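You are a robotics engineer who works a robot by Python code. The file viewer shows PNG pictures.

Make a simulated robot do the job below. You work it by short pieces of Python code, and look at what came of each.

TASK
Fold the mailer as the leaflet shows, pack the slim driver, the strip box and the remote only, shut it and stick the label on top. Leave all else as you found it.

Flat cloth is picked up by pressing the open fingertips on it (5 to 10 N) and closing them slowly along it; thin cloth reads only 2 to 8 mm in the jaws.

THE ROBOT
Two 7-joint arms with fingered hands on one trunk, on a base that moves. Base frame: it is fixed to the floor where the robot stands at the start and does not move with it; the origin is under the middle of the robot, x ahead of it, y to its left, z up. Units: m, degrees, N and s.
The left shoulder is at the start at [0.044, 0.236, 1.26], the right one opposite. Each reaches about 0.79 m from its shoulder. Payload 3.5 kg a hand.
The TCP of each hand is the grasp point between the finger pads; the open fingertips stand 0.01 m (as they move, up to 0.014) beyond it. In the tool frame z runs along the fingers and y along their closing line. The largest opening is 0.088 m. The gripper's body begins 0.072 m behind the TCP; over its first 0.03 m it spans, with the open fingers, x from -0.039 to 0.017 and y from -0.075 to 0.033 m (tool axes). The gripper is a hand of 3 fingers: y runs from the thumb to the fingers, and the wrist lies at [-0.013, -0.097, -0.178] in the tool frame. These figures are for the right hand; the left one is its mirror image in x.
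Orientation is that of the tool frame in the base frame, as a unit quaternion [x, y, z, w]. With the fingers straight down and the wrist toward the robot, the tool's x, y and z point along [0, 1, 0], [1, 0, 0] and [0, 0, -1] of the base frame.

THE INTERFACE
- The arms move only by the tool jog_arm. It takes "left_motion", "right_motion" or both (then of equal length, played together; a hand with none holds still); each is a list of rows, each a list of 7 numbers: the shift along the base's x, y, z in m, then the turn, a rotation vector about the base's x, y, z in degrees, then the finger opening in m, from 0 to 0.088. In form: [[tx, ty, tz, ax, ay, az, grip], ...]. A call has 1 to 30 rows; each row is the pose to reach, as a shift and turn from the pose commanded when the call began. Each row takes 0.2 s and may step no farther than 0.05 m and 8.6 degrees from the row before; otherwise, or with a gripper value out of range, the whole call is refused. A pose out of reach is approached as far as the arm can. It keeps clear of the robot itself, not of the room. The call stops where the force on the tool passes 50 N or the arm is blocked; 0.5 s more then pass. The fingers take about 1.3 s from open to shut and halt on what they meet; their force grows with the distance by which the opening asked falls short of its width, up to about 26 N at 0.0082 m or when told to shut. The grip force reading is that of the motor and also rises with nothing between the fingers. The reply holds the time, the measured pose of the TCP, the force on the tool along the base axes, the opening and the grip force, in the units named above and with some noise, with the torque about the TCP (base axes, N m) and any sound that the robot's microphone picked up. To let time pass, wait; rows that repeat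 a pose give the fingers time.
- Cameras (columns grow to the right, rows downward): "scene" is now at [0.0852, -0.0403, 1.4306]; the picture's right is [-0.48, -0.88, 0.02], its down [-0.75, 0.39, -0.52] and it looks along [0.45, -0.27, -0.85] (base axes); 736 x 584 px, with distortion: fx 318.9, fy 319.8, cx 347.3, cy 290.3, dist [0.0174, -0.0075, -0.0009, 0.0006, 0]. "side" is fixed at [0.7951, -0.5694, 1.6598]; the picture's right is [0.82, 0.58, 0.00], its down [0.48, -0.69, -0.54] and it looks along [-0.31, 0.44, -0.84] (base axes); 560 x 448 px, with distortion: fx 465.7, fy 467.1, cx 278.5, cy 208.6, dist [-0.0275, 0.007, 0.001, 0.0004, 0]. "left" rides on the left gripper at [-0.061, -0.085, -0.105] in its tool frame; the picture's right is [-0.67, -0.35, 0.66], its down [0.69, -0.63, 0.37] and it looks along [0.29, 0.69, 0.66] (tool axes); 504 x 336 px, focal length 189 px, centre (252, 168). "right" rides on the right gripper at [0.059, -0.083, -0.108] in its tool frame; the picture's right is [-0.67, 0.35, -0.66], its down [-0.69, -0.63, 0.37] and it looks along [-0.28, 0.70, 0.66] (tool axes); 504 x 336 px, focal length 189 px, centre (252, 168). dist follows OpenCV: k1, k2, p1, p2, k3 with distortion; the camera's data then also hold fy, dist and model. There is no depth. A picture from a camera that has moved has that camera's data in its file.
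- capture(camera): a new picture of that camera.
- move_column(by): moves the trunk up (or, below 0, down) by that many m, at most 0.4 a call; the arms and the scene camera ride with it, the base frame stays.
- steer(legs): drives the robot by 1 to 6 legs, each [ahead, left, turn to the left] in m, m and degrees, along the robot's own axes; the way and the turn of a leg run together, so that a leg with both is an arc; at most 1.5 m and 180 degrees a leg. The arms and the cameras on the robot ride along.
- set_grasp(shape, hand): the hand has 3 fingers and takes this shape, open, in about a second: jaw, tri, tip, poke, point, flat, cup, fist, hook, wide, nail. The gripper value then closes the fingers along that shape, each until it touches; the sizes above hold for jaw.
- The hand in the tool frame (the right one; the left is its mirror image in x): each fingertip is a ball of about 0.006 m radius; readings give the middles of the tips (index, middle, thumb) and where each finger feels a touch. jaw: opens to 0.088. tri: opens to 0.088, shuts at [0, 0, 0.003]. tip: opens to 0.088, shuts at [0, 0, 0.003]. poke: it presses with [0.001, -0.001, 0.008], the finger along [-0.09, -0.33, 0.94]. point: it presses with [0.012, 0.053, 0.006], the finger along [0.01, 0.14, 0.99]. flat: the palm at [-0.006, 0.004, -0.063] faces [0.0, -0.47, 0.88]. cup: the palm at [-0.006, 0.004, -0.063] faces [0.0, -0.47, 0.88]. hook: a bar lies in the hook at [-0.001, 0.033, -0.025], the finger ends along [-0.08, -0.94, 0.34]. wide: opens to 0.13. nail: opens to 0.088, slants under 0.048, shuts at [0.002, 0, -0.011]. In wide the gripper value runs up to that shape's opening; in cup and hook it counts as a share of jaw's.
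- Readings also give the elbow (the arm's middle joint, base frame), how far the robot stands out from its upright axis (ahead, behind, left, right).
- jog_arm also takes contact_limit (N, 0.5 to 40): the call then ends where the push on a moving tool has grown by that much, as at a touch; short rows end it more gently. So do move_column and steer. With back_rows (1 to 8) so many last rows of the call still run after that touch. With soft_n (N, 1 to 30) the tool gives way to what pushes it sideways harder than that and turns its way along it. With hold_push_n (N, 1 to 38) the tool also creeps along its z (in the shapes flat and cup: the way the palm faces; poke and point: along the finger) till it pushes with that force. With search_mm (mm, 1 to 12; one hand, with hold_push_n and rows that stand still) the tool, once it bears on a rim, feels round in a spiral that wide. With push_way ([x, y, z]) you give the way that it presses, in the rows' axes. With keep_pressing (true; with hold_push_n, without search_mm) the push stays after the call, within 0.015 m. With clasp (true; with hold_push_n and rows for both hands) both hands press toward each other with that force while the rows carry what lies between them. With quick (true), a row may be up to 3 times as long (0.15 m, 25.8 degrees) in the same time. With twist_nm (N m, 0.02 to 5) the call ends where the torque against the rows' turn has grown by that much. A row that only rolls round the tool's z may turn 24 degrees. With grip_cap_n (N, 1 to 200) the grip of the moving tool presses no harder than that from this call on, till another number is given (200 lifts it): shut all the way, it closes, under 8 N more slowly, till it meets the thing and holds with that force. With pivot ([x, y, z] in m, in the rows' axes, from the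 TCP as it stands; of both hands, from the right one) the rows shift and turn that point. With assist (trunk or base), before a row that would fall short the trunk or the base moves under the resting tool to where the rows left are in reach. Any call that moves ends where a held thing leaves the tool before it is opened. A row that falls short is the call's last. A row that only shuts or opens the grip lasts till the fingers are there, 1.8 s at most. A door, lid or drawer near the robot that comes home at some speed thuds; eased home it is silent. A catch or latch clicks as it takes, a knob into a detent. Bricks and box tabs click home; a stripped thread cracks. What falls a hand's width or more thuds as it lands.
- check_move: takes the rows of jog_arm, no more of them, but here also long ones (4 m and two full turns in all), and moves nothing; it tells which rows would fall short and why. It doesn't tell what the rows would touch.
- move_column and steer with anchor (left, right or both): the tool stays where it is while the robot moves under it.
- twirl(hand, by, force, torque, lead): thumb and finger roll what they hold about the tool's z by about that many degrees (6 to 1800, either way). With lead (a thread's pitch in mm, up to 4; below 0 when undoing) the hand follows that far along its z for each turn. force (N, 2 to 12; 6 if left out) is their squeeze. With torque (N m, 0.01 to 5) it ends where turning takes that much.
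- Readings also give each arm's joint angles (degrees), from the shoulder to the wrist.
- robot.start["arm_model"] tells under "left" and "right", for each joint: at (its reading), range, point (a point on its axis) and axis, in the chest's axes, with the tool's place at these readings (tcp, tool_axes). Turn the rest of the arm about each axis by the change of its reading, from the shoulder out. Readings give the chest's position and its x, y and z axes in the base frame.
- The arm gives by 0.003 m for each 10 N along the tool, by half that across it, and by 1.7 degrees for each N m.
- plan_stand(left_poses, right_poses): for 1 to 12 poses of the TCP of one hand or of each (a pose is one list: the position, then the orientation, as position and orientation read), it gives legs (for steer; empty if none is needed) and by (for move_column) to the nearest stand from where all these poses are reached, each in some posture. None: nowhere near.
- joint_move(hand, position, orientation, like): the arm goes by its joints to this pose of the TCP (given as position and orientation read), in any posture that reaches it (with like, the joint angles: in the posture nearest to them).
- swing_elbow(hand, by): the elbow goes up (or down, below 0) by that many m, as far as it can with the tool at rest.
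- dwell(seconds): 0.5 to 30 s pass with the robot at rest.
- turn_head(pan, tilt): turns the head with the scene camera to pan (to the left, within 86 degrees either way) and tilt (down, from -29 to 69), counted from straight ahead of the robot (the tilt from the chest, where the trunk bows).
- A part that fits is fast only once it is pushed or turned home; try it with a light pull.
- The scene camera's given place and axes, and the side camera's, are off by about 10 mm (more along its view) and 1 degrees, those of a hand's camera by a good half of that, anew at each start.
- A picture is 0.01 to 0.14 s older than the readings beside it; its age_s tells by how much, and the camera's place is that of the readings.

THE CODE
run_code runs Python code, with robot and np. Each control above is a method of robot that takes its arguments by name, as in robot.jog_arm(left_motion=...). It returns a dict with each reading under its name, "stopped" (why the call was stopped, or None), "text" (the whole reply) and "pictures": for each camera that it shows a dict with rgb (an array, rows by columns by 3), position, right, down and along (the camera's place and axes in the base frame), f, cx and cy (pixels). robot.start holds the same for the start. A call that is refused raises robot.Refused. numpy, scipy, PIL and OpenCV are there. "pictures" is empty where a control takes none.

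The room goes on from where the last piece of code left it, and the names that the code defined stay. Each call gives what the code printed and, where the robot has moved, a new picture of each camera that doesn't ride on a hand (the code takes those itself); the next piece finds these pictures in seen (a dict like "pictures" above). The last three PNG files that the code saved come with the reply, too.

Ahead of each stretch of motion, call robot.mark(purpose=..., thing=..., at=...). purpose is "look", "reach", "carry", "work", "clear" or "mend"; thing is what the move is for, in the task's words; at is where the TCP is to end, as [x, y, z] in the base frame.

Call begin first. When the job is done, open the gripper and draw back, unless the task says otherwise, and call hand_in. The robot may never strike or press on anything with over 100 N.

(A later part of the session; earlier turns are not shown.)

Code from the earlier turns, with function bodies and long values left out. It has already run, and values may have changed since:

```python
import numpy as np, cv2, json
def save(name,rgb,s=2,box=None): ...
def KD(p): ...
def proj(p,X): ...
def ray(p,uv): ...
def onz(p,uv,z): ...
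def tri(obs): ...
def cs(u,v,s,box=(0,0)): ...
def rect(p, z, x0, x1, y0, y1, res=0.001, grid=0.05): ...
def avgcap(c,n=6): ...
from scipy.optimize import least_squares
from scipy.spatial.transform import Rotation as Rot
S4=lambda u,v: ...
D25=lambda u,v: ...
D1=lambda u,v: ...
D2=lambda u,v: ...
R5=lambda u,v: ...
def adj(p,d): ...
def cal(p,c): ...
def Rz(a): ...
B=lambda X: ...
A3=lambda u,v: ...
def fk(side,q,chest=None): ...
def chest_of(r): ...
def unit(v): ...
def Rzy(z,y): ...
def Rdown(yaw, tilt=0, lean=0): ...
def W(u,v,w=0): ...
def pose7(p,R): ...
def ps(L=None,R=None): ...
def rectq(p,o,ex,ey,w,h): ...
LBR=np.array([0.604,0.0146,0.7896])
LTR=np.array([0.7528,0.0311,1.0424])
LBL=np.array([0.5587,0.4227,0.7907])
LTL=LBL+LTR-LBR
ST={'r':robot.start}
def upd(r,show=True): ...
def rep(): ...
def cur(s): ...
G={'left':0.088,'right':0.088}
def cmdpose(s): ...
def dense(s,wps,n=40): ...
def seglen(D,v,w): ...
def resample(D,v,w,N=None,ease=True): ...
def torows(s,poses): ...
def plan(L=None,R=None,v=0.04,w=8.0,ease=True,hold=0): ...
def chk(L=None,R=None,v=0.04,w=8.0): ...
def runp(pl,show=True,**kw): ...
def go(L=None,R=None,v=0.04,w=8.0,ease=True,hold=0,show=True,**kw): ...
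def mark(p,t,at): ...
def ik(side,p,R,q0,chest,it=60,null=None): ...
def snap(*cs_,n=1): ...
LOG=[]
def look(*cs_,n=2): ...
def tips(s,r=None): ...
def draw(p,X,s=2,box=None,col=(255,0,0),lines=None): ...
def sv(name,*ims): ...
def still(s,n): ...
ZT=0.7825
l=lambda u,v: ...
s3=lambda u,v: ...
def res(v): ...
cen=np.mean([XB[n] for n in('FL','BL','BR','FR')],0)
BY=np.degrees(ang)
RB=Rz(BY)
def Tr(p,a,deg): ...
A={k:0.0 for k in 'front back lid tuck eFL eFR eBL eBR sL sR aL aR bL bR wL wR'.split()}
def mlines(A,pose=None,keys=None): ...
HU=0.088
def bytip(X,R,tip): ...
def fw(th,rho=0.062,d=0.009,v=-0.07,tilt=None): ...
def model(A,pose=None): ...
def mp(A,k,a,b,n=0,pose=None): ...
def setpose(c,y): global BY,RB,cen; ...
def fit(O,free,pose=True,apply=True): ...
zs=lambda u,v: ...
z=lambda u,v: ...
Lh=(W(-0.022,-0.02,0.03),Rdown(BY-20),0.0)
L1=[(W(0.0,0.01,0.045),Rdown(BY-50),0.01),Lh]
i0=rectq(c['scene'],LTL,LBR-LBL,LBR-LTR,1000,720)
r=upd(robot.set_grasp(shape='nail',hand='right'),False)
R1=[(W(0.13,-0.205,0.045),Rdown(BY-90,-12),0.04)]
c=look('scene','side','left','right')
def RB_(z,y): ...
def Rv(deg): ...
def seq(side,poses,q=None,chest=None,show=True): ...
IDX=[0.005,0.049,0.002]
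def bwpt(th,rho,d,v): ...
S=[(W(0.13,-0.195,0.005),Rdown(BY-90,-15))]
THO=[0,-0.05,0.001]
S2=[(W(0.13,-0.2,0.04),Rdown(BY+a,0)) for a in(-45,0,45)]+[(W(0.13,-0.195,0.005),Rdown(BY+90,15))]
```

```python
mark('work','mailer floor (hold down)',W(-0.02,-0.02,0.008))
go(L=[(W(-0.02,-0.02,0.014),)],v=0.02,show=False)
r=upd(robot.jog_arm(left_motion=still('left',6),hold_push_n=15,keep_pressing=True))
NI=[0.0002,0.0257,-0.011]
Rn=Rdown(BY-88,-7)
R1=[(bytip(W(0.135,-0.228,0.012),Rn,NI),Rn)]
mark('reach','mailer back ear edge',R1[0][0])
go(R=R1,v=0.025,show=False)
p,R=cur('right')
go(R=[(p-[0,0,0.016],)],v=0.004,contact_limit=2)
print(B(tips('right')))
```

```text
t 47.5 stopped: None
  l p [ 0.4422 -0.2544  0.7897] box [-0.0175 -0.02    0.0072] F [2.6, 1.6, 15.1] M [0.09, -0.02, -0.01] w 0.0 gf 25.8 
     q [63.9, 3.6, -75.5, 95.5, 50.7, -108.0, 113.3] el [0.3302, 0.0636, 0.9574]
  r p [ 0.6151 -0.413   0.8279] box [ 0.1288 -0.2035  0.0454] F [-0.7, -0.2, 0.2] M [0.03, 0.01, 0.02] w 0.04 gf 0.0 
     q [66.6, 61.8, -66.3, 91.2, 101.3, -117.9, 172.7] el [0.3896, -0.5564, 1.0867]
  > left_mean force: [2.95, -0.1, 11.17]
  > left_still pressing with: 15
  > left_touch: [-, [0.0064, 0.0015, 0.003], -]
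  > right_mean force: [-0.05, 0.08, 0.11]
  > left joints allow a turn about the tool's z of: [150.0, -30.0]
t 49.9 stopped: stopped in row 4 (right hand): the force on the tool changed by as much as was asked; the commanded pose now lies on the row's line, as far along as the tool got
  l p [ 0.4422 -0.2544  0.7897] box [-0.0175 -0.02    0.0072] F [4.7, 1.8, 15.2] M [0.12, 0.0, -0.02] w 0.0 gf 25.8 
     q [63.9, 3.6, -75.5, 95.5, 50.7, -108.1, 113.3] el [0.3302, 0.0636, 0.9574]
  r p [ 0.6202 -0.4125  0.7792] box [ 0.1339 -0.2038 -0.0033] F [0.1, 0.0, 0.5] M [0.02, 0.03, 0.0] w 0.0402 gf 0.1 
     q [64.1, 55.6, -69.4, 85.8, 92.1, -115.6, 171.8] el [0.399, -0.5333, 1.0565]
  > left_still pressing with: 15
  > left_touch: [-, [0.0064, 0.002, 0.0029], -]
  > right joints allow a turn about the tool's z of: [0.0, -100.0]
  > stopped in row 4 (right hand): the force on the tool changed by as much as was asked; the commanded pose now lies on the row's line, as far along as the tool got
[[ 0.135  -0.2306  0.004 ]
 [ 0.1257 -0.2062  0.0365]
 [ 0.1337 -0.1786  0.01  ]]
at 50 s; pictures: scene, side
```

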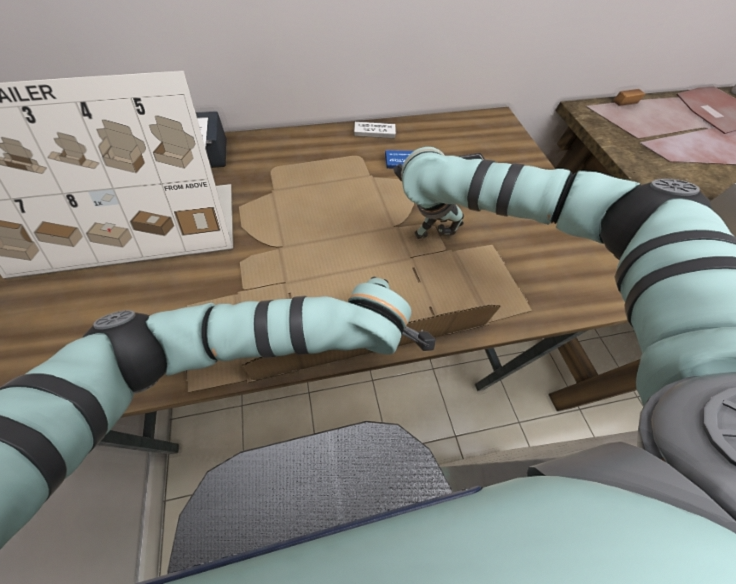

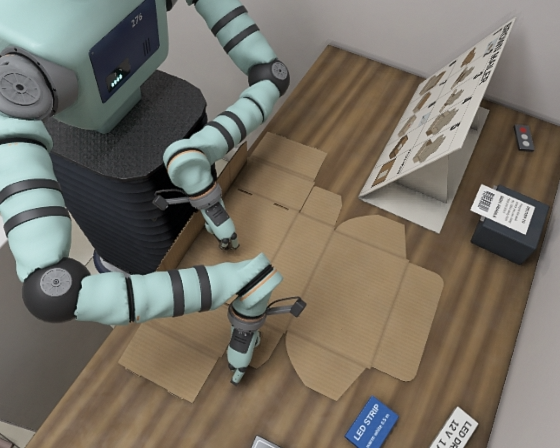

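```python
def rel(s,ds,g=None): return [[float(x) for x in np.r_[RB@np.array(d,float),0,0,0,G[s] if g is None else g]] for d in ds]
mark('work','mailer back ear (nail under)',W(0.134,-0.178,-0.003))
rows=rel('right',[(0,0,0),(0,0,0)]+[(0,d,0) for d in np.linspace(0.004,0.025,7)]+[(0,0.025,0)])
r=upd(robot.jog_arm(right_motion=rows,hold_push_n=3,push_way=[0,0,-1]))
print(B(tips('right')))
c=look('scene','right','left')
sv('a1.png',draw(c['right'],tips('right'),4,(170,110,400,300),lines=mlines(A,keys=['eBR','sR','back'])),draw(c['scene'],tips('right'),7,(390,190,490,270),lines=mlines(A)))
```

```text
t 52.4 stopped: None
  l p [ 0.4391 -0.2545  0.7895] box [-0.0206 -0.0197  0.007 ] F [-3.2, 2.4, 15.0] M [0.06, 0.06, 0.0] w 0.0 gf 26.0 
     q [63.7, 3.7, -75.6, 95.8, 50.7, -108.1, 113.3] el [0.3297, 0.0639, 0.9569]
  r p [ 0.617  -0.39    0.7805] box [ 0.1343 -0.181  -0.002 ] F [4.8, -8.4, 3.5] M [-0.07, -0.04, 0.07] w 0.0459 gf 0.0 
     q [81.1, 54.7, -94.9, 86.0, 98.6, -100.9, 173.8] el [0.4288, -0.5089, 1.1134]
  > left_still pressing with: 15
  > right_touch: [[-0.0008, 0.0277, -0.0048], -, -]
  > right joints allow a turn about the tool's z of: [0.0, -230.0]
[[ 0.1354 -0.2113  0.0048]
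 [ 0.1259 -0.1832  0.0378]
 [ 0.1339 -0.1558  0.0111]]
at 52 s; pictures: scene, side, a1.png
```

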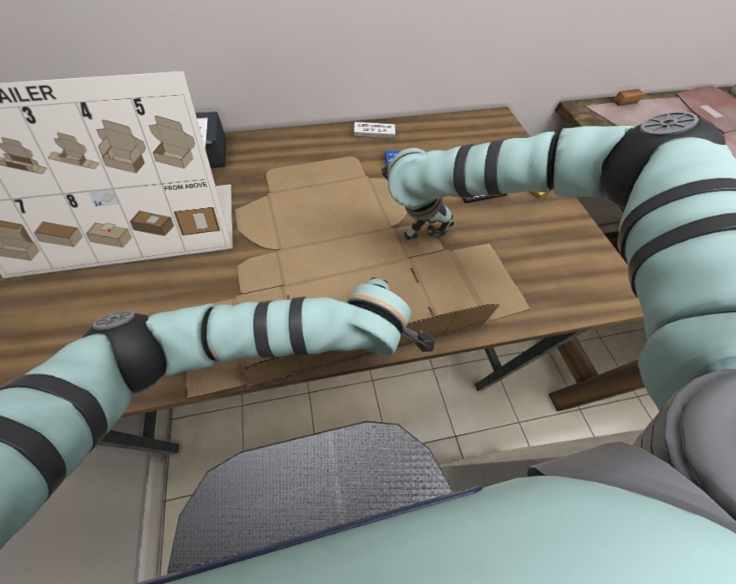

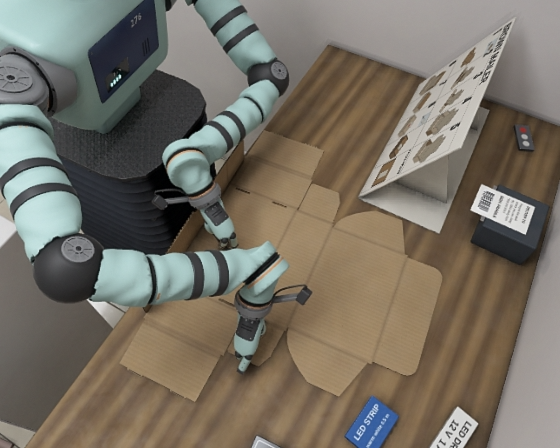

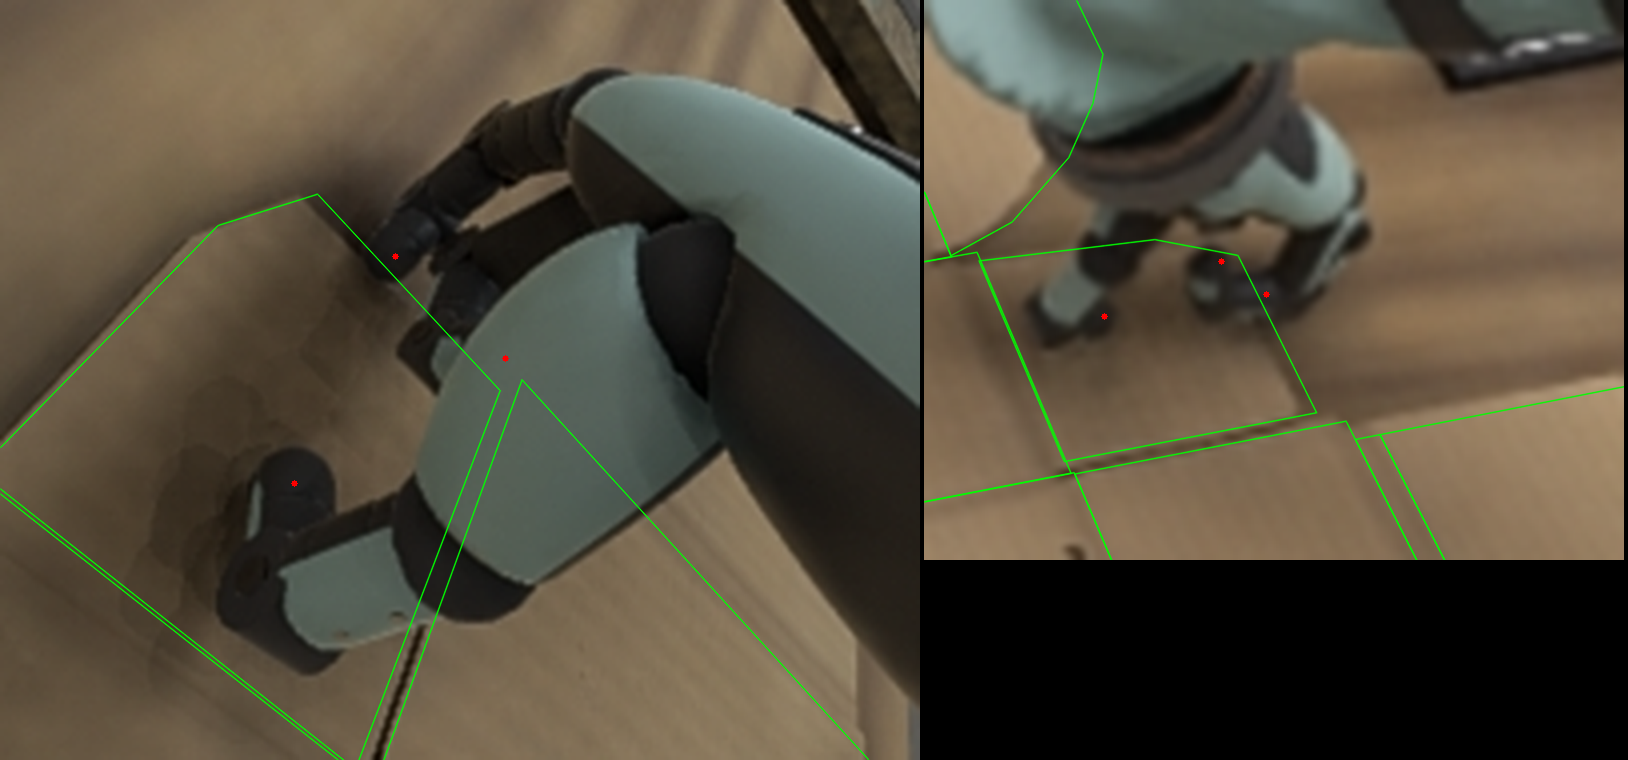

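```python
mark('work','mailer back ear (lift edge)',W(0.134,-0.181,0.015))
r=upd(robot.jog_arm(right_motion=rel('right',[(0,0,0.002),(0,0,0.005),(0,0,0.009),(0,0,0.013),(0,0,0.016),(0,0,0.016),(0,0,0.016)])))
print(B(tips('right')),ST['r']['right_fingertips'])
c=look('scene','right','left')
sv('a1.png',draw(c['right'],tips('right'),4,(170,110,400,300),lines=mlines(A,keys=['eBR','sR','back'])),draw(c['left'],tips('right'),5,(190,20,350,170),lines=mlines(A,keys=['eBR','sR'])))
```

```text
t 54.0 stopped: None
  l p [ 0.4394 -0.2542  0.7894] box [-0.0202 -0.0194  0.0069] F [-1.4, 2.0, 13.9] M [-0.01, 0.03, -0.03] w 0.0 gf 25.9 
     q [63.7, 3.8, -75.7, 95.7, 50.5, -107.7, 113.2] el [0.3297, 0.0639, 0.9569]
  r p [ 0.6159 -0.3883  0.7955] box [ 0.1334 -0.1792  0.013 ] F [0.8, -4.9, 0.5] M [-0.03, -0.02, 0.07] w 0.0386 gf 0.1 
     q [90.2, 54.8, -106.6, 87.5, 102.8, -93.4, 172.6] el [0.4358, -0.4979, 1.1529]
  > left_mean force: [-1.8, 1.94, 13.46]
  > left_still pressing with: 15
  > right_mean force: [0.82, -4.84, 0.3]
  > right_touch: [[-0.0028, 0.0212, -0.0046], -, -]
  > right joints allow a turn about the tool's z of: [0.0, -360.0]
[[ 0.1357 -0.2042  0.0209]
 [ 0.1252 -0.1816  0.0528]
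 [ 0.1332 -0.154   0.0262]] [[0.0014, 0.0239, -0.0109], [-0.0083, -0.0027, -0.0398], [0.0006, -0.0266, -0.0101]]
at 54 s; pictures: scene, side, a1.png
```

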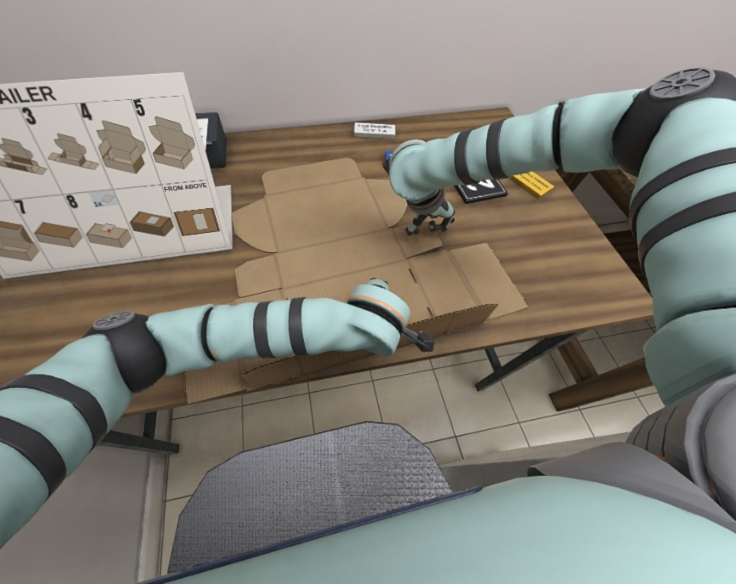

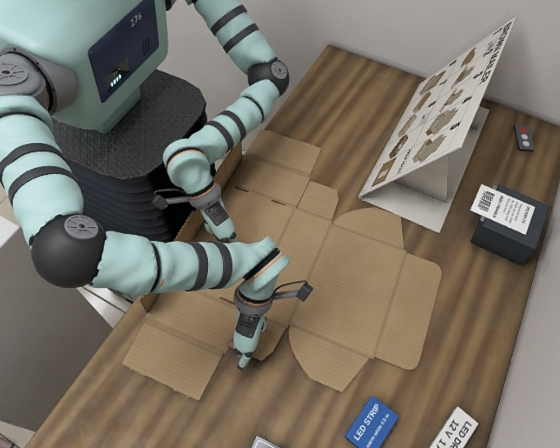

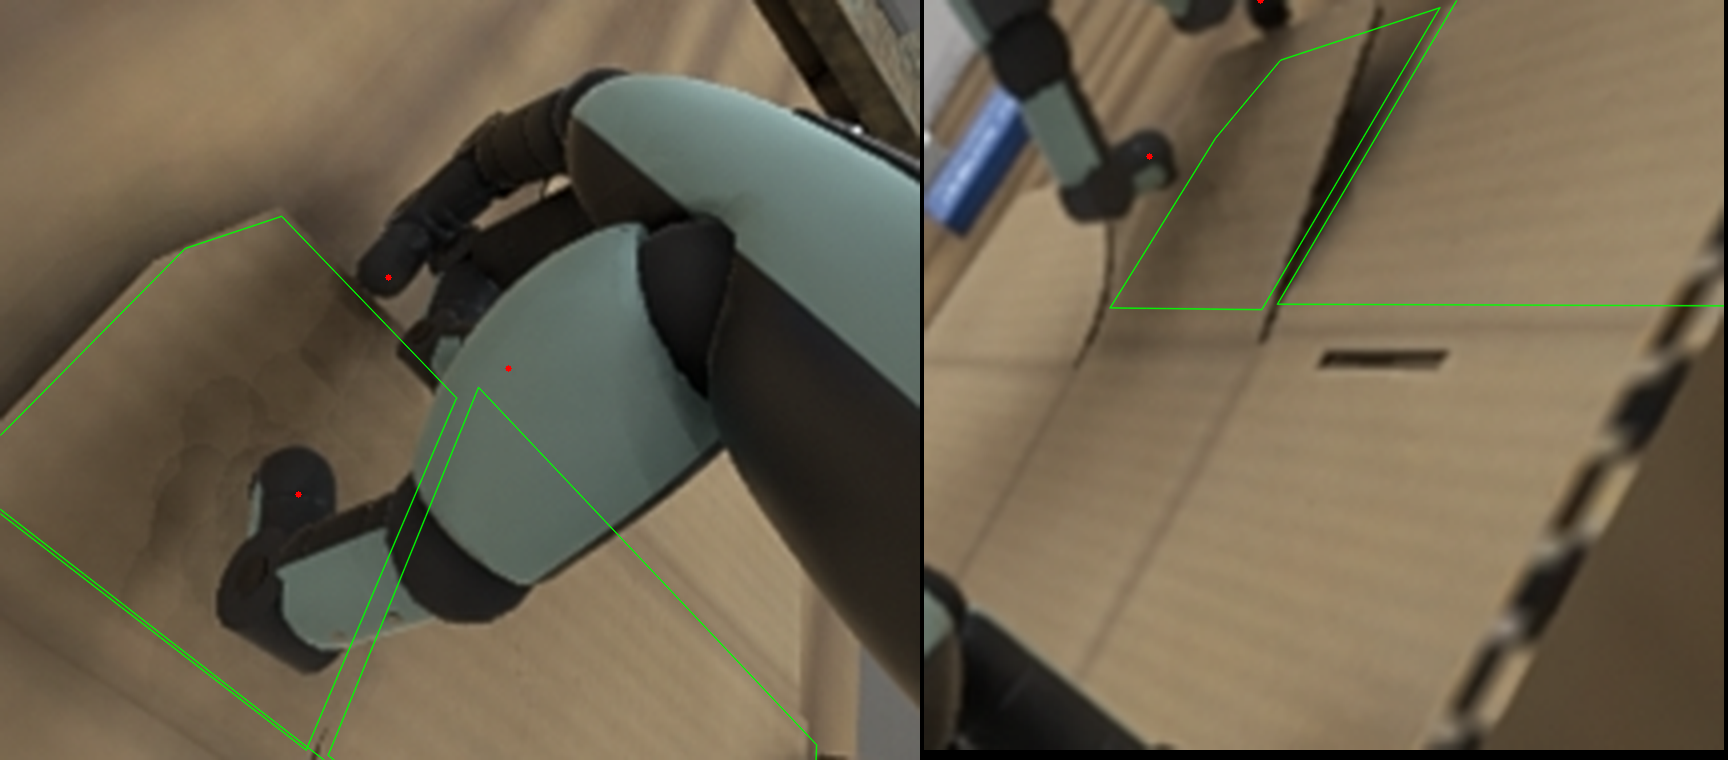

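```python
sv('a1.png',draw(c['scene'],None,2.6,(170,140,540,400),lines=mlines(A)),draw(c['side'],None,2.6,(110,120,455,410),lines=mlines(A)))
```

```text
Traceback (most recent call last):
  File "code29", line 2, in <module>
    sv('a1.png',draw(c['scene'],None,2.6,(170,140,540,400),lines=mlines(A)),draw(c['side'],None,2.6,(110,120,455,410),lines=mlines(A)))
                                                                                 ~^^^^^^^^
KeyError: 'side'
at 54 s; pictures: none, as the robot has not moved
```

```python
from scipy.ndimage import map_coordinates, gaussian_filter
def edgefit(cams_,keys,free=(),pose=True,apply=True,rng=5,iters=4,free_edges=None):
    # snap the model's cut edges to colour edges
    a=dict(A); pc,py=cen.copy(),BY
    flatS=model({k:0 for k in A},(np.zeros(3),0))[1]
    smp=[]
    for k,es in keys.items():
        S=flatS[k]
        for e in es:
            p0,p1=S[e],S[(e+1)%len(S)]; n=max(2,int(np.linalg.norm(p1-p0)/0.008))
            for t in (np.arange(n)+0.5)/n: smp.append((k,p0+(p1-p0)*t,unit(p1-p0)))
    def X(v,off=0):
        aa=dict(a);aa.update({f:a[f]+v[3+i] for i,f in enumerate(free)})
        T=model(aa,(pc+np.array([v[0],v[1],0])*1e-3*pose,py+v[2]*pose))[0]
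        return np.array([T[k][:3,:3]@(p+off*d)+T[k][:3,3] for k,p,d in smp])
    ims=[gaussian_filter(np.asarray(p['rgb'],float),(0.6,0.6,0)) for p in cams_]
    for it in range(iters):
        v0=np.zeros(3+len(free)); tg=[]; rr=max(1.5,rng*0.6**it)
        for p,im in zip(cams_,ims):
            u=proj(p,X(v0)); t=proj(p,X(v0,0.002))-u; t/=np.linalg.norm(t,axis=1,keepdims=True); n=np.c_[-t[:,1],t[:,0]]
            ds=np.arange(-rr-0.5,rr+0.51,0.25); Q=u[:,None]+n[:,None]*ds[None,:,None]
            pr=np.stack([sum(map_coordinates(im[...,ch],[Q[...,1]+s*t[:,None,1],Q[...,0]+s*t[:,None,0]],order=1,mode='nearest') for s in(-1,0,1))/3 for ch in range(3)],-1)
            g=np.linalg.norm(pr[:,4:]-pr[:,:-4],axis=-1); j=g.argmax(1); gm=g.max(1)
            ok=(gm>10)&(j>0)&(j<g.shape[1]-1)&(u[:,0]>3)&(u[:,1]>3)&(u[:,0]<im.shape[1]-3)&(u[:,1]<im.shape[0]-3)
            tg.append((u+n*ds[2:-2][j][:,None],n,ok))
        def rs(v):
            Xv=X(v); return np.r_[np.concatenate([(((proj(p,Xv)-q)*n).sum(1))[ok] for p,(q,n,ok) in zip(cams_,tg)]),v*0.01]
        s=least_squares(rs,v0,loss='cauchy',f_scale=max(0.5,rr/3))
        pc=pc+np.array([s.x[0],s.x[1],0])*1e-3*pose;py+=s.x[2]*pose
        for i,f in enumerate(free): a[f]+=s.x[3+i]
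    r_=rs(s.x); print('edgefit cen',pc,'yaw %.2f'%py,{f:round(float(a[f]),1) for f in free},'n',len(r_),'med',np.median(abs(r_)).round(2))
    if apply: A.update(a); setpose(pc,py)
    return a,(pc,py)
c=look('scene','side','right')
setpose(cen+RB@np.array([0,0.006,0]),BY+2)
KF={'bL':[0,1,2],'bR':[0,1,2],'tuck':[0,1,2,3,4,5,6],'wL':[1,2,3,4,5],'wR':[1,2,3,4,5],'eBL':[1,2,3]}
edgefit([c['scene'],c['side']],KF,rng=7,iters=5)
A['eBR']=13
sv('a1.png',draw(c['scene'],None,2.4,(170,140,540,400),lines=mlines(A)),draw(c['side'],None,2.4,(110,120,455,410),lines=mlines(A)))
print(B(tips('right')),mp(A,'wL',.3085,.2))
```

```text
edgefit cen [ 0.4499 -0.2288  0.7825] yaw 11.64 {} n 347 med 0.26
[[ 0.1314 -0.2148  0.0209]
 [ 0.1221 -0.1917  0.0528]
 [ 0.1314 -0.1646  0.0262]] [0.7117 0.0294 0.7825]
at 54 s; pictures: a1.png
```

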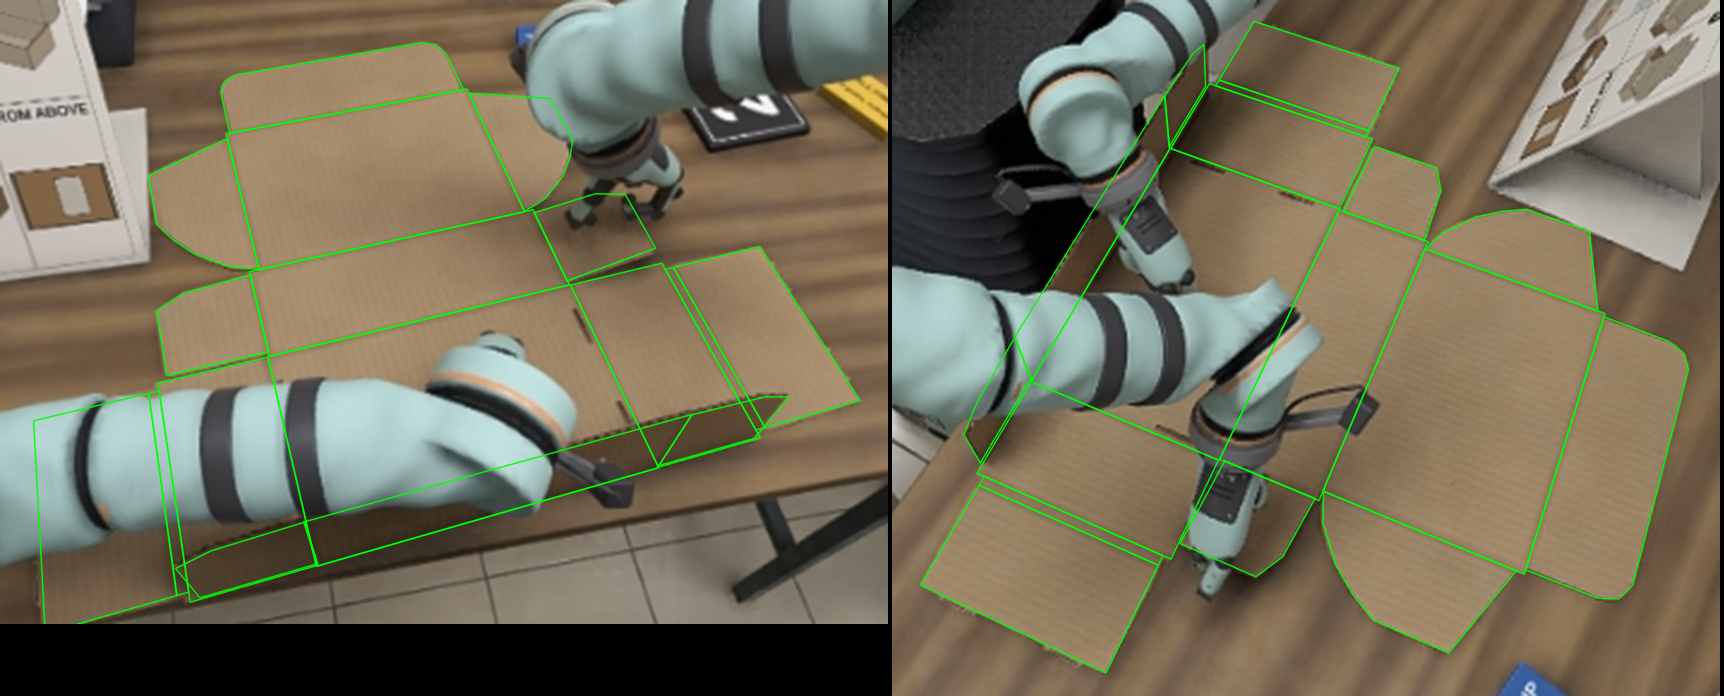

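```python
f0=np.radians(11.2); ds=[(0,0.082*(np.cos(f0)-np.cos(f)),0.082*(np.sin(f)-np.sin(f0))) for f in np.radians(np.linspace(15,57,10))]
mark('work','mailer back ear (lift edge)',cur('right')[0]+RB@np.array(ds[-1]))
pw=RB@np.array([0,np.cos(np.radians(32)),-np.sin(np.radians(32))])
r=upd(robot.jog_arm(right_motion=rel('right',ds),hold_push_n=3,push_way=[float(x) for x in pw]))
print(B(tips('right')),ST['r']['right_fingertips'])
c=look('scene','right','left')
A['eBR']=55
sv('a1.png',draw(c['right'],tips('right'),3,(150,100,420,330),lines=mlines(A,keys=['eBR','sR','back'])),draw(c['left'],tips('right'),4,(150,0,350,170),lines=mlines(A,keys=['eBR','sR'])))
```

```text
t 56.5 stopped: None
  l p [ 0.4394 -0.2542  0.7894] box [-0.0154 -0.0228  0.0069] F [-1.9, 1.0, 16.2] M [-0.03, 0.04, -0.04] w 0.0 gf 26.0 
     q [63.7, 3.7, -75.7, 95.5, 50.4, -107.5, 113.1] el [0.3297, 0.0639, 0.9569]
  r p [ 0.6099 -0.3525  0.8497] box [ 0.1317 -0.1535  0.0672] F [-0.4, 0.3, 0.6] M [0.02, 0.03, 0.0] w 0.0398 gf 0.0 
     q [106.6, 51.3, -120.2, 92.2, 113.9, -88.9, 174.0] el [0.44, -0.4616, 1.214]
  > left_still pressing with: 15
  > right joints allow a turn about the tool's z of: [30.0, -360.0]
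[[ 0.1325 -0.1796  0.0748]
 [ 0.1234 -0.1555  0.107 ]
 [ 0.1327 -0.1283  0.0804]] [[0.0011, 0.025, -0.0107], [-0.0083, -0.0027, -0.0398], [0.0006, -0.0266, -0.0101]]
at 57 s; pictures: scene, side, a1.png
```

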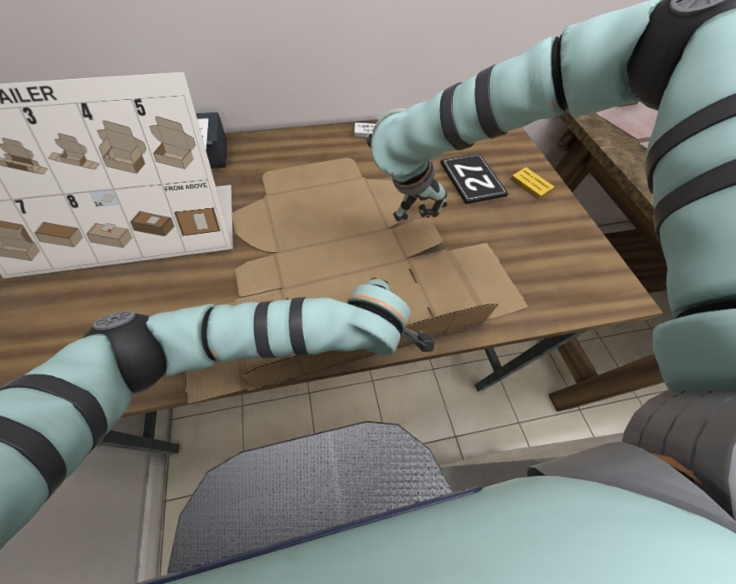

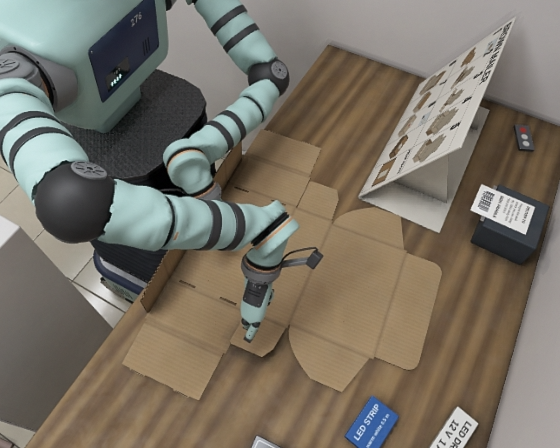

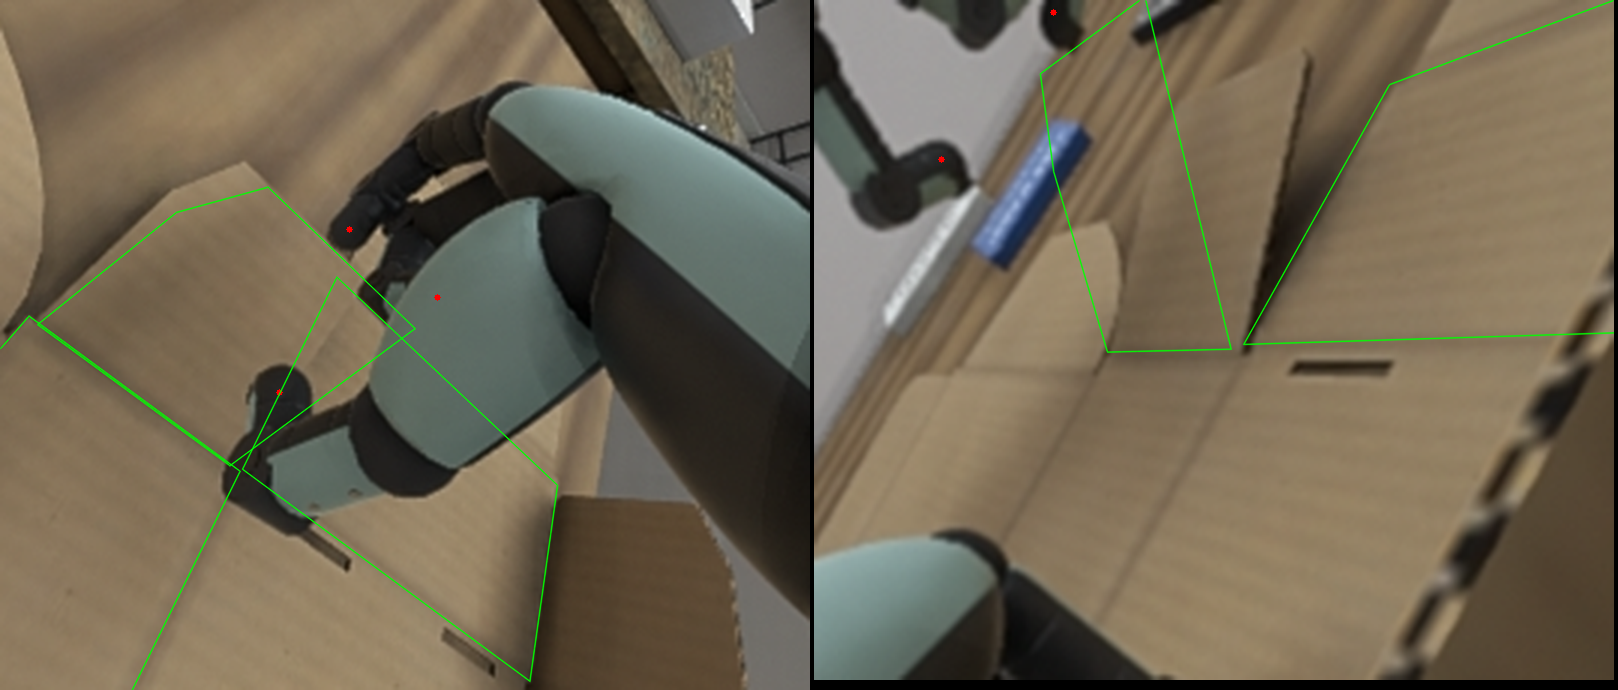

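```python
c=look('scene','side','right','left')
zl=lambda u,v:cs(u-814,v,4,(150,0))
A['eBR']=20
fit([(c['left'],'eBR',(.0925,-.2115),zl(1306,52)),(c['right'],'eBR',(.156,-.2115),cs(245,162,3,(150,100)))],['eBR'],pose=False)
def hand_sph(side,g,shape='jaw'):
    f=np.clip(g/0.088,0,1); L=lambda a,b:np.array(a)*(1-f)+np.array(b)*f; S=[]
    def cap(n,a,b,r0,r1,k=3):
        for t in np.linspace(0,1,k): S.append((n,np.array(a)*(1-t)+np.array(b)*t,r0*(1-t)+r1*t))
    for n,x,xk in(('idx',0.005,0.0),('mid',-0.009,-0.018)):
        tip=np.r_[x,L([.006,.003],[.049,.002])];dip=np.r_[x,L([.018,-.011],[.047,-.016])];pip=np.r_[(x+xk)/2,L([.028,-.033],[.04,-.039])];mcp=np.array([xk,.018,-.072])
        S.append((n+'T',tip,.006)); cap(n,dip,pip,.007,.008); cap(n,pip,mcp,.008,.01,4)
    tip=np.r_[0,L([-.007,.003],[-.05,.001])];ip=np.r_[0,L([-.018,-.012],[-.05,-.018])];mcp=np.r_[0,L([-.03,-.04],[-.042,-.045])];cmc=np.array([0,-.022,-.09])
    S.append(('thT',tip,.006)); cap('th',ip,mcp,.008,.01); cap('th',mcp,cmc,.012,.015,4)
    cap('palm',[0,.012,-.08],[0,-.04,-.115],.014,.018,4); cap('palm',[-.022,.012,-.08],[-.022,-.04,-.115],.014,.018,4)
    S+=[('ring',np.array([-.013,-.057,-.125]),.037),('wrist',np.array([-.013,-.097,-.178]),.052),('cam',np.array([.063,-.09,-.115]),.019),('cam',np.array([.035,-.08,-.122]),.012)]
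    m=np.array([-1 if side=='left' else 1,1,1]); return [(n,p*m,r) for n,p,r in S]
def body_sph(side,p,R,g,pts=None):
    S=[(n,p+R@q,r) for n,q,r in hand_sph(side,g)]
    if pts is not None:
        for t in np.linspace(0,1,9): S.append(('fore',pts[5]*(1-t)+pts[3]*t,0.043)); S.append(('upper',pts[3]*(1-t)+pts[1]*t,0.058))
    return S
def arm_now(s): r=ST['r']; p,R=cur(s); return body_sph(s,p,R,r[s+'_width'],fk(s,r[s+'_joint angles'],chest_of(r))[2])
def polydist(X,poly):
    n=unit(np.cross(poly[1]-poly[0],poly[2]-poly[0])); e1=unit(poly[1]-poly[0]); e2=np.cross(n,e1)
    Q=np.c_[(poly-poly[0])@e1,(poly-poly[0])@e2].astype(np.float32)*1000; out=[]
    for x in X:
        d=cv2.pointPolygonTest(Q,(float((x-poly[0])@e1*1000),float((x-poly[0])@e2*1000)),True)/1000
        out.append(np.hypot(max(-d,0),(x-poly[0])@n))
    return np.array(out)
def clear(S,A_,thr=0.006,skip=()):
    M=model(A_)[1]; X=np.array([s[1] for s in S]); r=np.array([s[2] for s in S]); o={}
    for k,poly in M.items():
        if k in skip: continue
        d=polydist(X,poly)-r
        for s,dd in zip(S,d):
            if dd<thr: o[k+':'+s[0]]=min(o.get(k+':'+s[0],9),round(float(dd)*1000))
    for s in S:
        dd=s[1][2]-s[2]-(ZT-0.002)
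        if dd<thr and s[1][0]>0.3: o['table:'+s[0]]=min(o.get('table:'+s[0],9),round(float(dd)*1000))
    return o
def ssd(S1,S2):
    X=np.array([s[1] for s in S1]);Y=np.array([s[1] for s in S2]);D=np.linalg.norm(X[:,None]-Y[None],axis=2)-np.array([s[2] for s in S1])[:,None]-np.array([s[2] for s in S2])[None]
    i,j=np.unravel_index(D.argmin(),D.shape); return S1[i][0],S2[j][0],round(float(D.min())*1000)
def drawsph(p,S,s,box):
    im=draw(p,None,s,box); K,_,R,c_=KD(p)
    for n,x,r in S:
        d=(x-c_)@R[2]
        if d>0.03:
            u=(proj(p,x)[0]-np.array(box[:2])+0.5)*s-0.5; cv2.circle(im,(int(u[0]),int(u[1])),int(r/d*p['f']*s),(255,0,0),1,cv2.LINE_AA)
    return im
cc=LOG[1][1]; rr=LOG[1][0]
def arm_at(s,r): return body_sph(s,np.array(r[s+'_position']),Rot.from_quat(r[s+'_orientation']).as_matrix(),r[s+'_width'],fk(s,r[s+'_joint angles'],chest_of(r))[2])
r3,c3=LOG[3]
sv('a1.png',drawsph(cal(c3['right'],'right'),arm_at('left',r3)[:-18],4,(110,0,290,170)),drawsph(cal(cc['scene'],'scene'),arm_at('left',rr)+arm_at('right',rr),2.8,(170,130,570,380)))
for th in(90,110,120,129,133): print(th,clear(arm_now('left'),{**A,'back':th},skip=('floor',)))
```

```text
fit shift mm/deg [0. 0. 0.] {'eBR': np.float64(18.3)} res [ 0.3 -2.1 -1.   1.4]
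90 {'table:idxT': 0, 'table:midT': 0, 'table:thT': 0}
110 {'table:idxT': 0, 'table:midT': 0, 'table:thT': 0}
120 {'table:idxT': 0, 'table:midT': 0, 'table:thT': 0}
129 {'lid:mid': 3, 'lid:palm': -3, 'lid:ring': -2, 'lid:wrist': -21, 'lid:fore': -20, 'tuck:wrist': -22, 'tuck:fore': -20, 'wL:fore': -23, 'table:idxT': 0, 'table:midT': 0, 'table:thT': 0}
133 {'lid:idx': 0, 'lid:mid': -5, 'lid:palm': -12, 'lid:ring': -16, 'lid:wrist': -38, 'lid:fore': -38, 'tuck:wrist': -40, 'tuck:fore': -38, 'wL:fore': -36, 'table:idxT': 0, 'table:midT': 0, 'table:thT': 0}
at 57 s; pictures: a1.png
```

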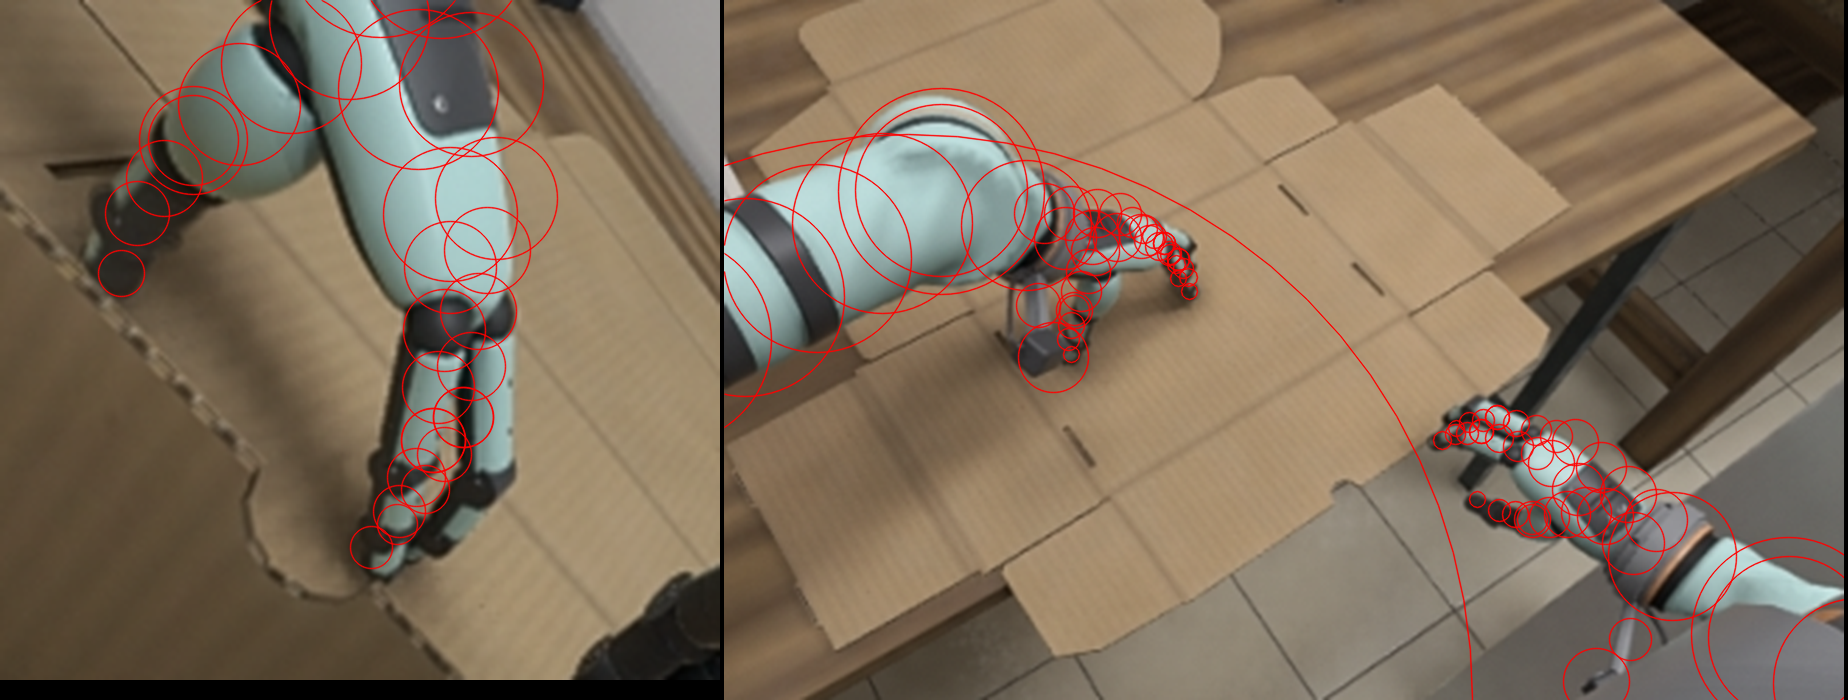

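```python
def hand_sph(side,g,shape='jaw'):
    f=np.clip(g/0.088,0,1); L=lambda a,b:np.array(a)*(1-f)+np.array(b)*f; S=[]
    def cap(n,a,b,r0,r1,k=3):
        for t in np.linspace(0,1,k): S.append((n,np.array(a)*(1-t)+np.array(b)*t,r0*(1-t)+r1*t))
    for n,x,xk in(('idx',0.005,-0.002),('mid',-0.009,-0.018)):
        tip=np.r_[x,L([.006,.003],[.049,.002])];dip=np.r_[x,L([.015,-.008],[.053,-.011])];pip=np.r_[(x+xk)/2,L([.025,-.024],[.054,-.028])];mcp=np.array([xk,.03,-.062])
        S.append((n+'T',tip,.006)); cap(n,dip,pip,.007,.008); cap(n,pip,mcp,.008,.009,4)
    tip=np.r_[0,L([-.007,.003],[-.05,.001])];ip=np.r_[0,L([-.016,-.012],[-.049,-.016])];mcp=np.r_[0.003,L([-.026,-.04],[-.04,-.043])];cmc=np.array([0.003,-.022,-.08])
    S.append(('thT',tip,.006)); cap('th',ip,mcp,.008,.01); cap('th',mcp,cmc,.011,.015,4)
    cap('palm',[-.003,.02,-.073],[0,-.04,-.112],.012,.016,5); cap('palm',[-.02,.02,-.073],[-.024,-.04,-.112],.012,.016,5)
    S+=[('ring',np.array([-.013,-.057,-.125]),.035),('wrist',np.array([-.013,-.097,-.178]),.048),('cam',np.array([.063,-.09,-.115]),.018),('cam',np.array([.035,-.08,-.122]),.012)]
    m=np.array([-1 if side=='left' else 1,1,1]); return [(n,p*m,r) for n,p,r in S]
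p,R=cur('left'); print(B(p),np.degrees(Rot.from_matrix(Rdown(BY).T@R).as_rotvec()))
def preview(side,poses,As=None,other=None,thr=0.006,skip=(),chest=None,q=None):
    q=ST['r'][side+'_joint angles'] if q is None else q; g=G[side]
    for i,w in enumerate(poses):
        if len(w)>2 and w[2] is not None: g=w[2]
        q,e,a,pts=ik(side,np.array(w[0]),w[1],q,chest or chest_of(ST['r']),it=50); S=body_sph(side,np.array(w[0]),w[1],g,pts)
        print(i,q.round().astype(int),'' if e<0.002 and a<1 else 'MISS %.3f %.0f'%(e,a),'elz %.2f'%pts[3][2],clear(S,{**A,**(As[i] if As else {})},thr,skip),ssd(S,other) if other else '')
    return q
for yaw,tl,ln in((-23,0,0),(-23,8,0),(-23,8,6),(-23,6,-8),(-10,6,0),(-23,12,0),(-35,12,-10),(-35,12,10)):
    print((yaw,tl,ln),end=' '); preview('left',[(p,Rdown(BY+yaw,tl,ln),0)],[dict(back=130)],skip=('floor',),thr=0.012)
```

```text
[-0.0154 -0.0228  0.0069] [-0.3081 -0.1954 23.0866]
(-23, 0, 0) 0 [  64    3  -76   94   50 -107  113]  elz 0.96 {'back:idx': 9, 'back:mid': 4, 'lid:idx': 4, 'lid:mid': -1, 'lid:palm': -4, 'lid:ring': -4, 'lid:wrist': -22, 'lid:fore': -24, 'tuck:wrist': -23, 'tuck:fore': -24, 'wL:fore': -27, 'table:idxT': 0, 'table:idx': 9, 'table:midT': 0, 'table:mid': 9, 'table:thT': 0} 
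(-23, 8, 0) 0 [  58    3  -76   97   37 -107  112]  elz 0.93 {'front:ring': 4, 'lid:idx': 8, 'lid:mid': 3, 'lid:palm': 2, 'lid:wrist': 4, 'lid:fore': 3, 'tuck:wrist': 3, 'tuck:fore': 3, 'wL:fore': 0, 'table:idxT': 1, 'table:idx': 9, 'table:midT': 1, 'table:mid': 9, 'table:thT': -1, 'table:th': 9} 
(-23, 8, 6) 0 [  60    0  -77   94   40 -114  113]  elz 0.94 {'front:ring': 4, 'lid:idx': 9, 'lid:mid': 5, 'lid:palm': 3, 'lid:wrist': 9, 'lid:fore': 3, 'tuck:wrist': 9, 'tuck:fore': 3, 'wL:fore': 0, 'table:idxT': 0, 'table:idx': 9, 'table:midT': 2, 'table:thT': -1, 'table:th': 9} 
(-23, 6, -8) 0 [ 57   7 -74 100  36 -98 110]  elz 0.93 {'front:ring': 6, 'back:mid': 6, 'lid:idx': 5, 'lid:mid': 2, 'lid:palm': -1, 'lid:ring': 6, 'lid:wrist': -9, 'lid:fore': -6, 'tuck:wrist': -9, 'tuck:fore': -5, 'wL:fore': -7, 'table:idxT': 1, 'table:midT': -1, 'table:mid': 9, 'table:thT': -1, 'table:th': 9} 
(-10, 6, 0) 0 [  53   -4  -71   92   38 -121  121]  elz 0.92 {'front:ring': 6, 'lid:idx': 6, 'lid:mid': 4, 'lid:palm': 3, 'lid:wrist': 7, 'lid:fore': 9, 'tuck:wrist': 5, 'tuck:fore': 9, 'table:idxT': 1, 'table:idx': 9, 'table:midT': 1, 'table:mid': 9, 'table:thT': -1, 'table:th': 9} 
(-23, 12, 0) 0 [  56    3  -77   98   31 -107  112]  elz 0.92 {'front:palm': 9, 'front:ring': -2, 'lid:idx': 9, 'lid:mid': 6, 'lid:palm': 5, 'wL:fore': 9, 'table:idxT': 1, 'table:midT': 1, 'table:thT': -1, 'table:th': 9} 
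(-35, 12, -10) 0 [ 59  14 -79 104  28 -80 100]  elz 0.94 {'front:ring': 1, 'back:mid': 8, 'lid:idx': 8, 'lid:mid': 2, 'lid:palm': 0, 'lid:ring': 7, 'lid:wrist': -6, 'lid:fore': -5, 'tuck:wrist': -3, 'tuck:fore': 0, 'wL:wrist': 6, 'wL:fore': -12, 'table:idxT': 2, 'table:midT': 0, 'table:mid': 9, 'table:thT': -1, 'table:th': 9} 
(-35, 12, 10) 0 [  62    4  -82   98   35 -105  105]  elz 0.95 {'front:palm': 7, 'front:ring': -2, 'lid:mid': 8, 'lid:palm': 7, 'lid:fore': 7, 'tuck:fore': 8, 'wL:fore': -4, 'table:idxT': 0, 'table:idx': 9, 'table:midT': 3, 'table:thT': -1, 'table:th': 9}
at 57 s; pictures: none, as the robot has not moved
```

```python
p,R=cmdpose('left')
tgt=p+np.array([0.004,-0.03,0.0005])
mark('carry','mailer (slide clear of the leaflet)',tgt)
pl=plan(L=[(tgt,Rdown(BY-25,8))],v=0.008,w=2.5)
r=runp(pl,hold_push_n=8,push_way=[0,0,-1],show=False)
r=upd(robot.jog_arm(left_motion=still('left',3),hold_push_n=16,push_way=[0,0,-1],keep_pressing=True))
r=upd(robot.set_grasp(shape='jaw',hand='right'),False);G['right']=0.088
c=look('scene','side')
setpose(cen+np.array([0.004,-0.028,0]),BY)
edgefit([c['scene'],c['side']],KF,rng=8,iters=6)
sv('a1.png',draw(c['scene'],None,2.2,(170,140,560,400),lines=mlines(A)),draw(c['side'],None,2.2,(100,120,455,420),lines=mlines(A)))
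print(B(cur('left')[0]),mp(A,'wL',.3085,.2))
```

```text
t 58.7 stopped: None
  l p [ 0.443  -0.2841  0.7907] box [-0.0179 -0.0528  0.0082] F [2.1, 2.0, 16.2] M [-0.05, 0.1, -0.04] w 0.0 gf 26.1 
     q [64.6, -0.4, -79.5, 91.8, 41.0, -103.7, 114.0] el [0.3303, 0.0428, 0.9558]
  r p [ 0.6095 -0.3525  0.8495] box [ 0.1313 -0.1534  0.067 ] F [-0.7, 0.7, -0.4] M [0.0, 0.02, 0.03] w 0.0407 gf 0.1 
     q [106.8, 51.3, -120.6, 92.4, 113.9, -88.6, 174.0] el [0.4413, -0.4589, 1.216]
  > left_mean force: [0.73, 3.02, 13.29]
  > left_still pressing with: 16
  > left_touch: [[-0.0044, -0.0032, 0.0003], -, -]
  > right_mean force: [0.1, -0.12, -0.07]
  > left joints allow a turn about the tool's z of: [70.0, -30.0]
edgefit cen [ 0.45   -0.2291  0.7825] yaw 11.67 {} n 350 med 0.26
[-0.018  -0.0525  0.0082] [0.7117 0.0292 0.7825]
at 60 s; pictures: scene, side, a1.png
```

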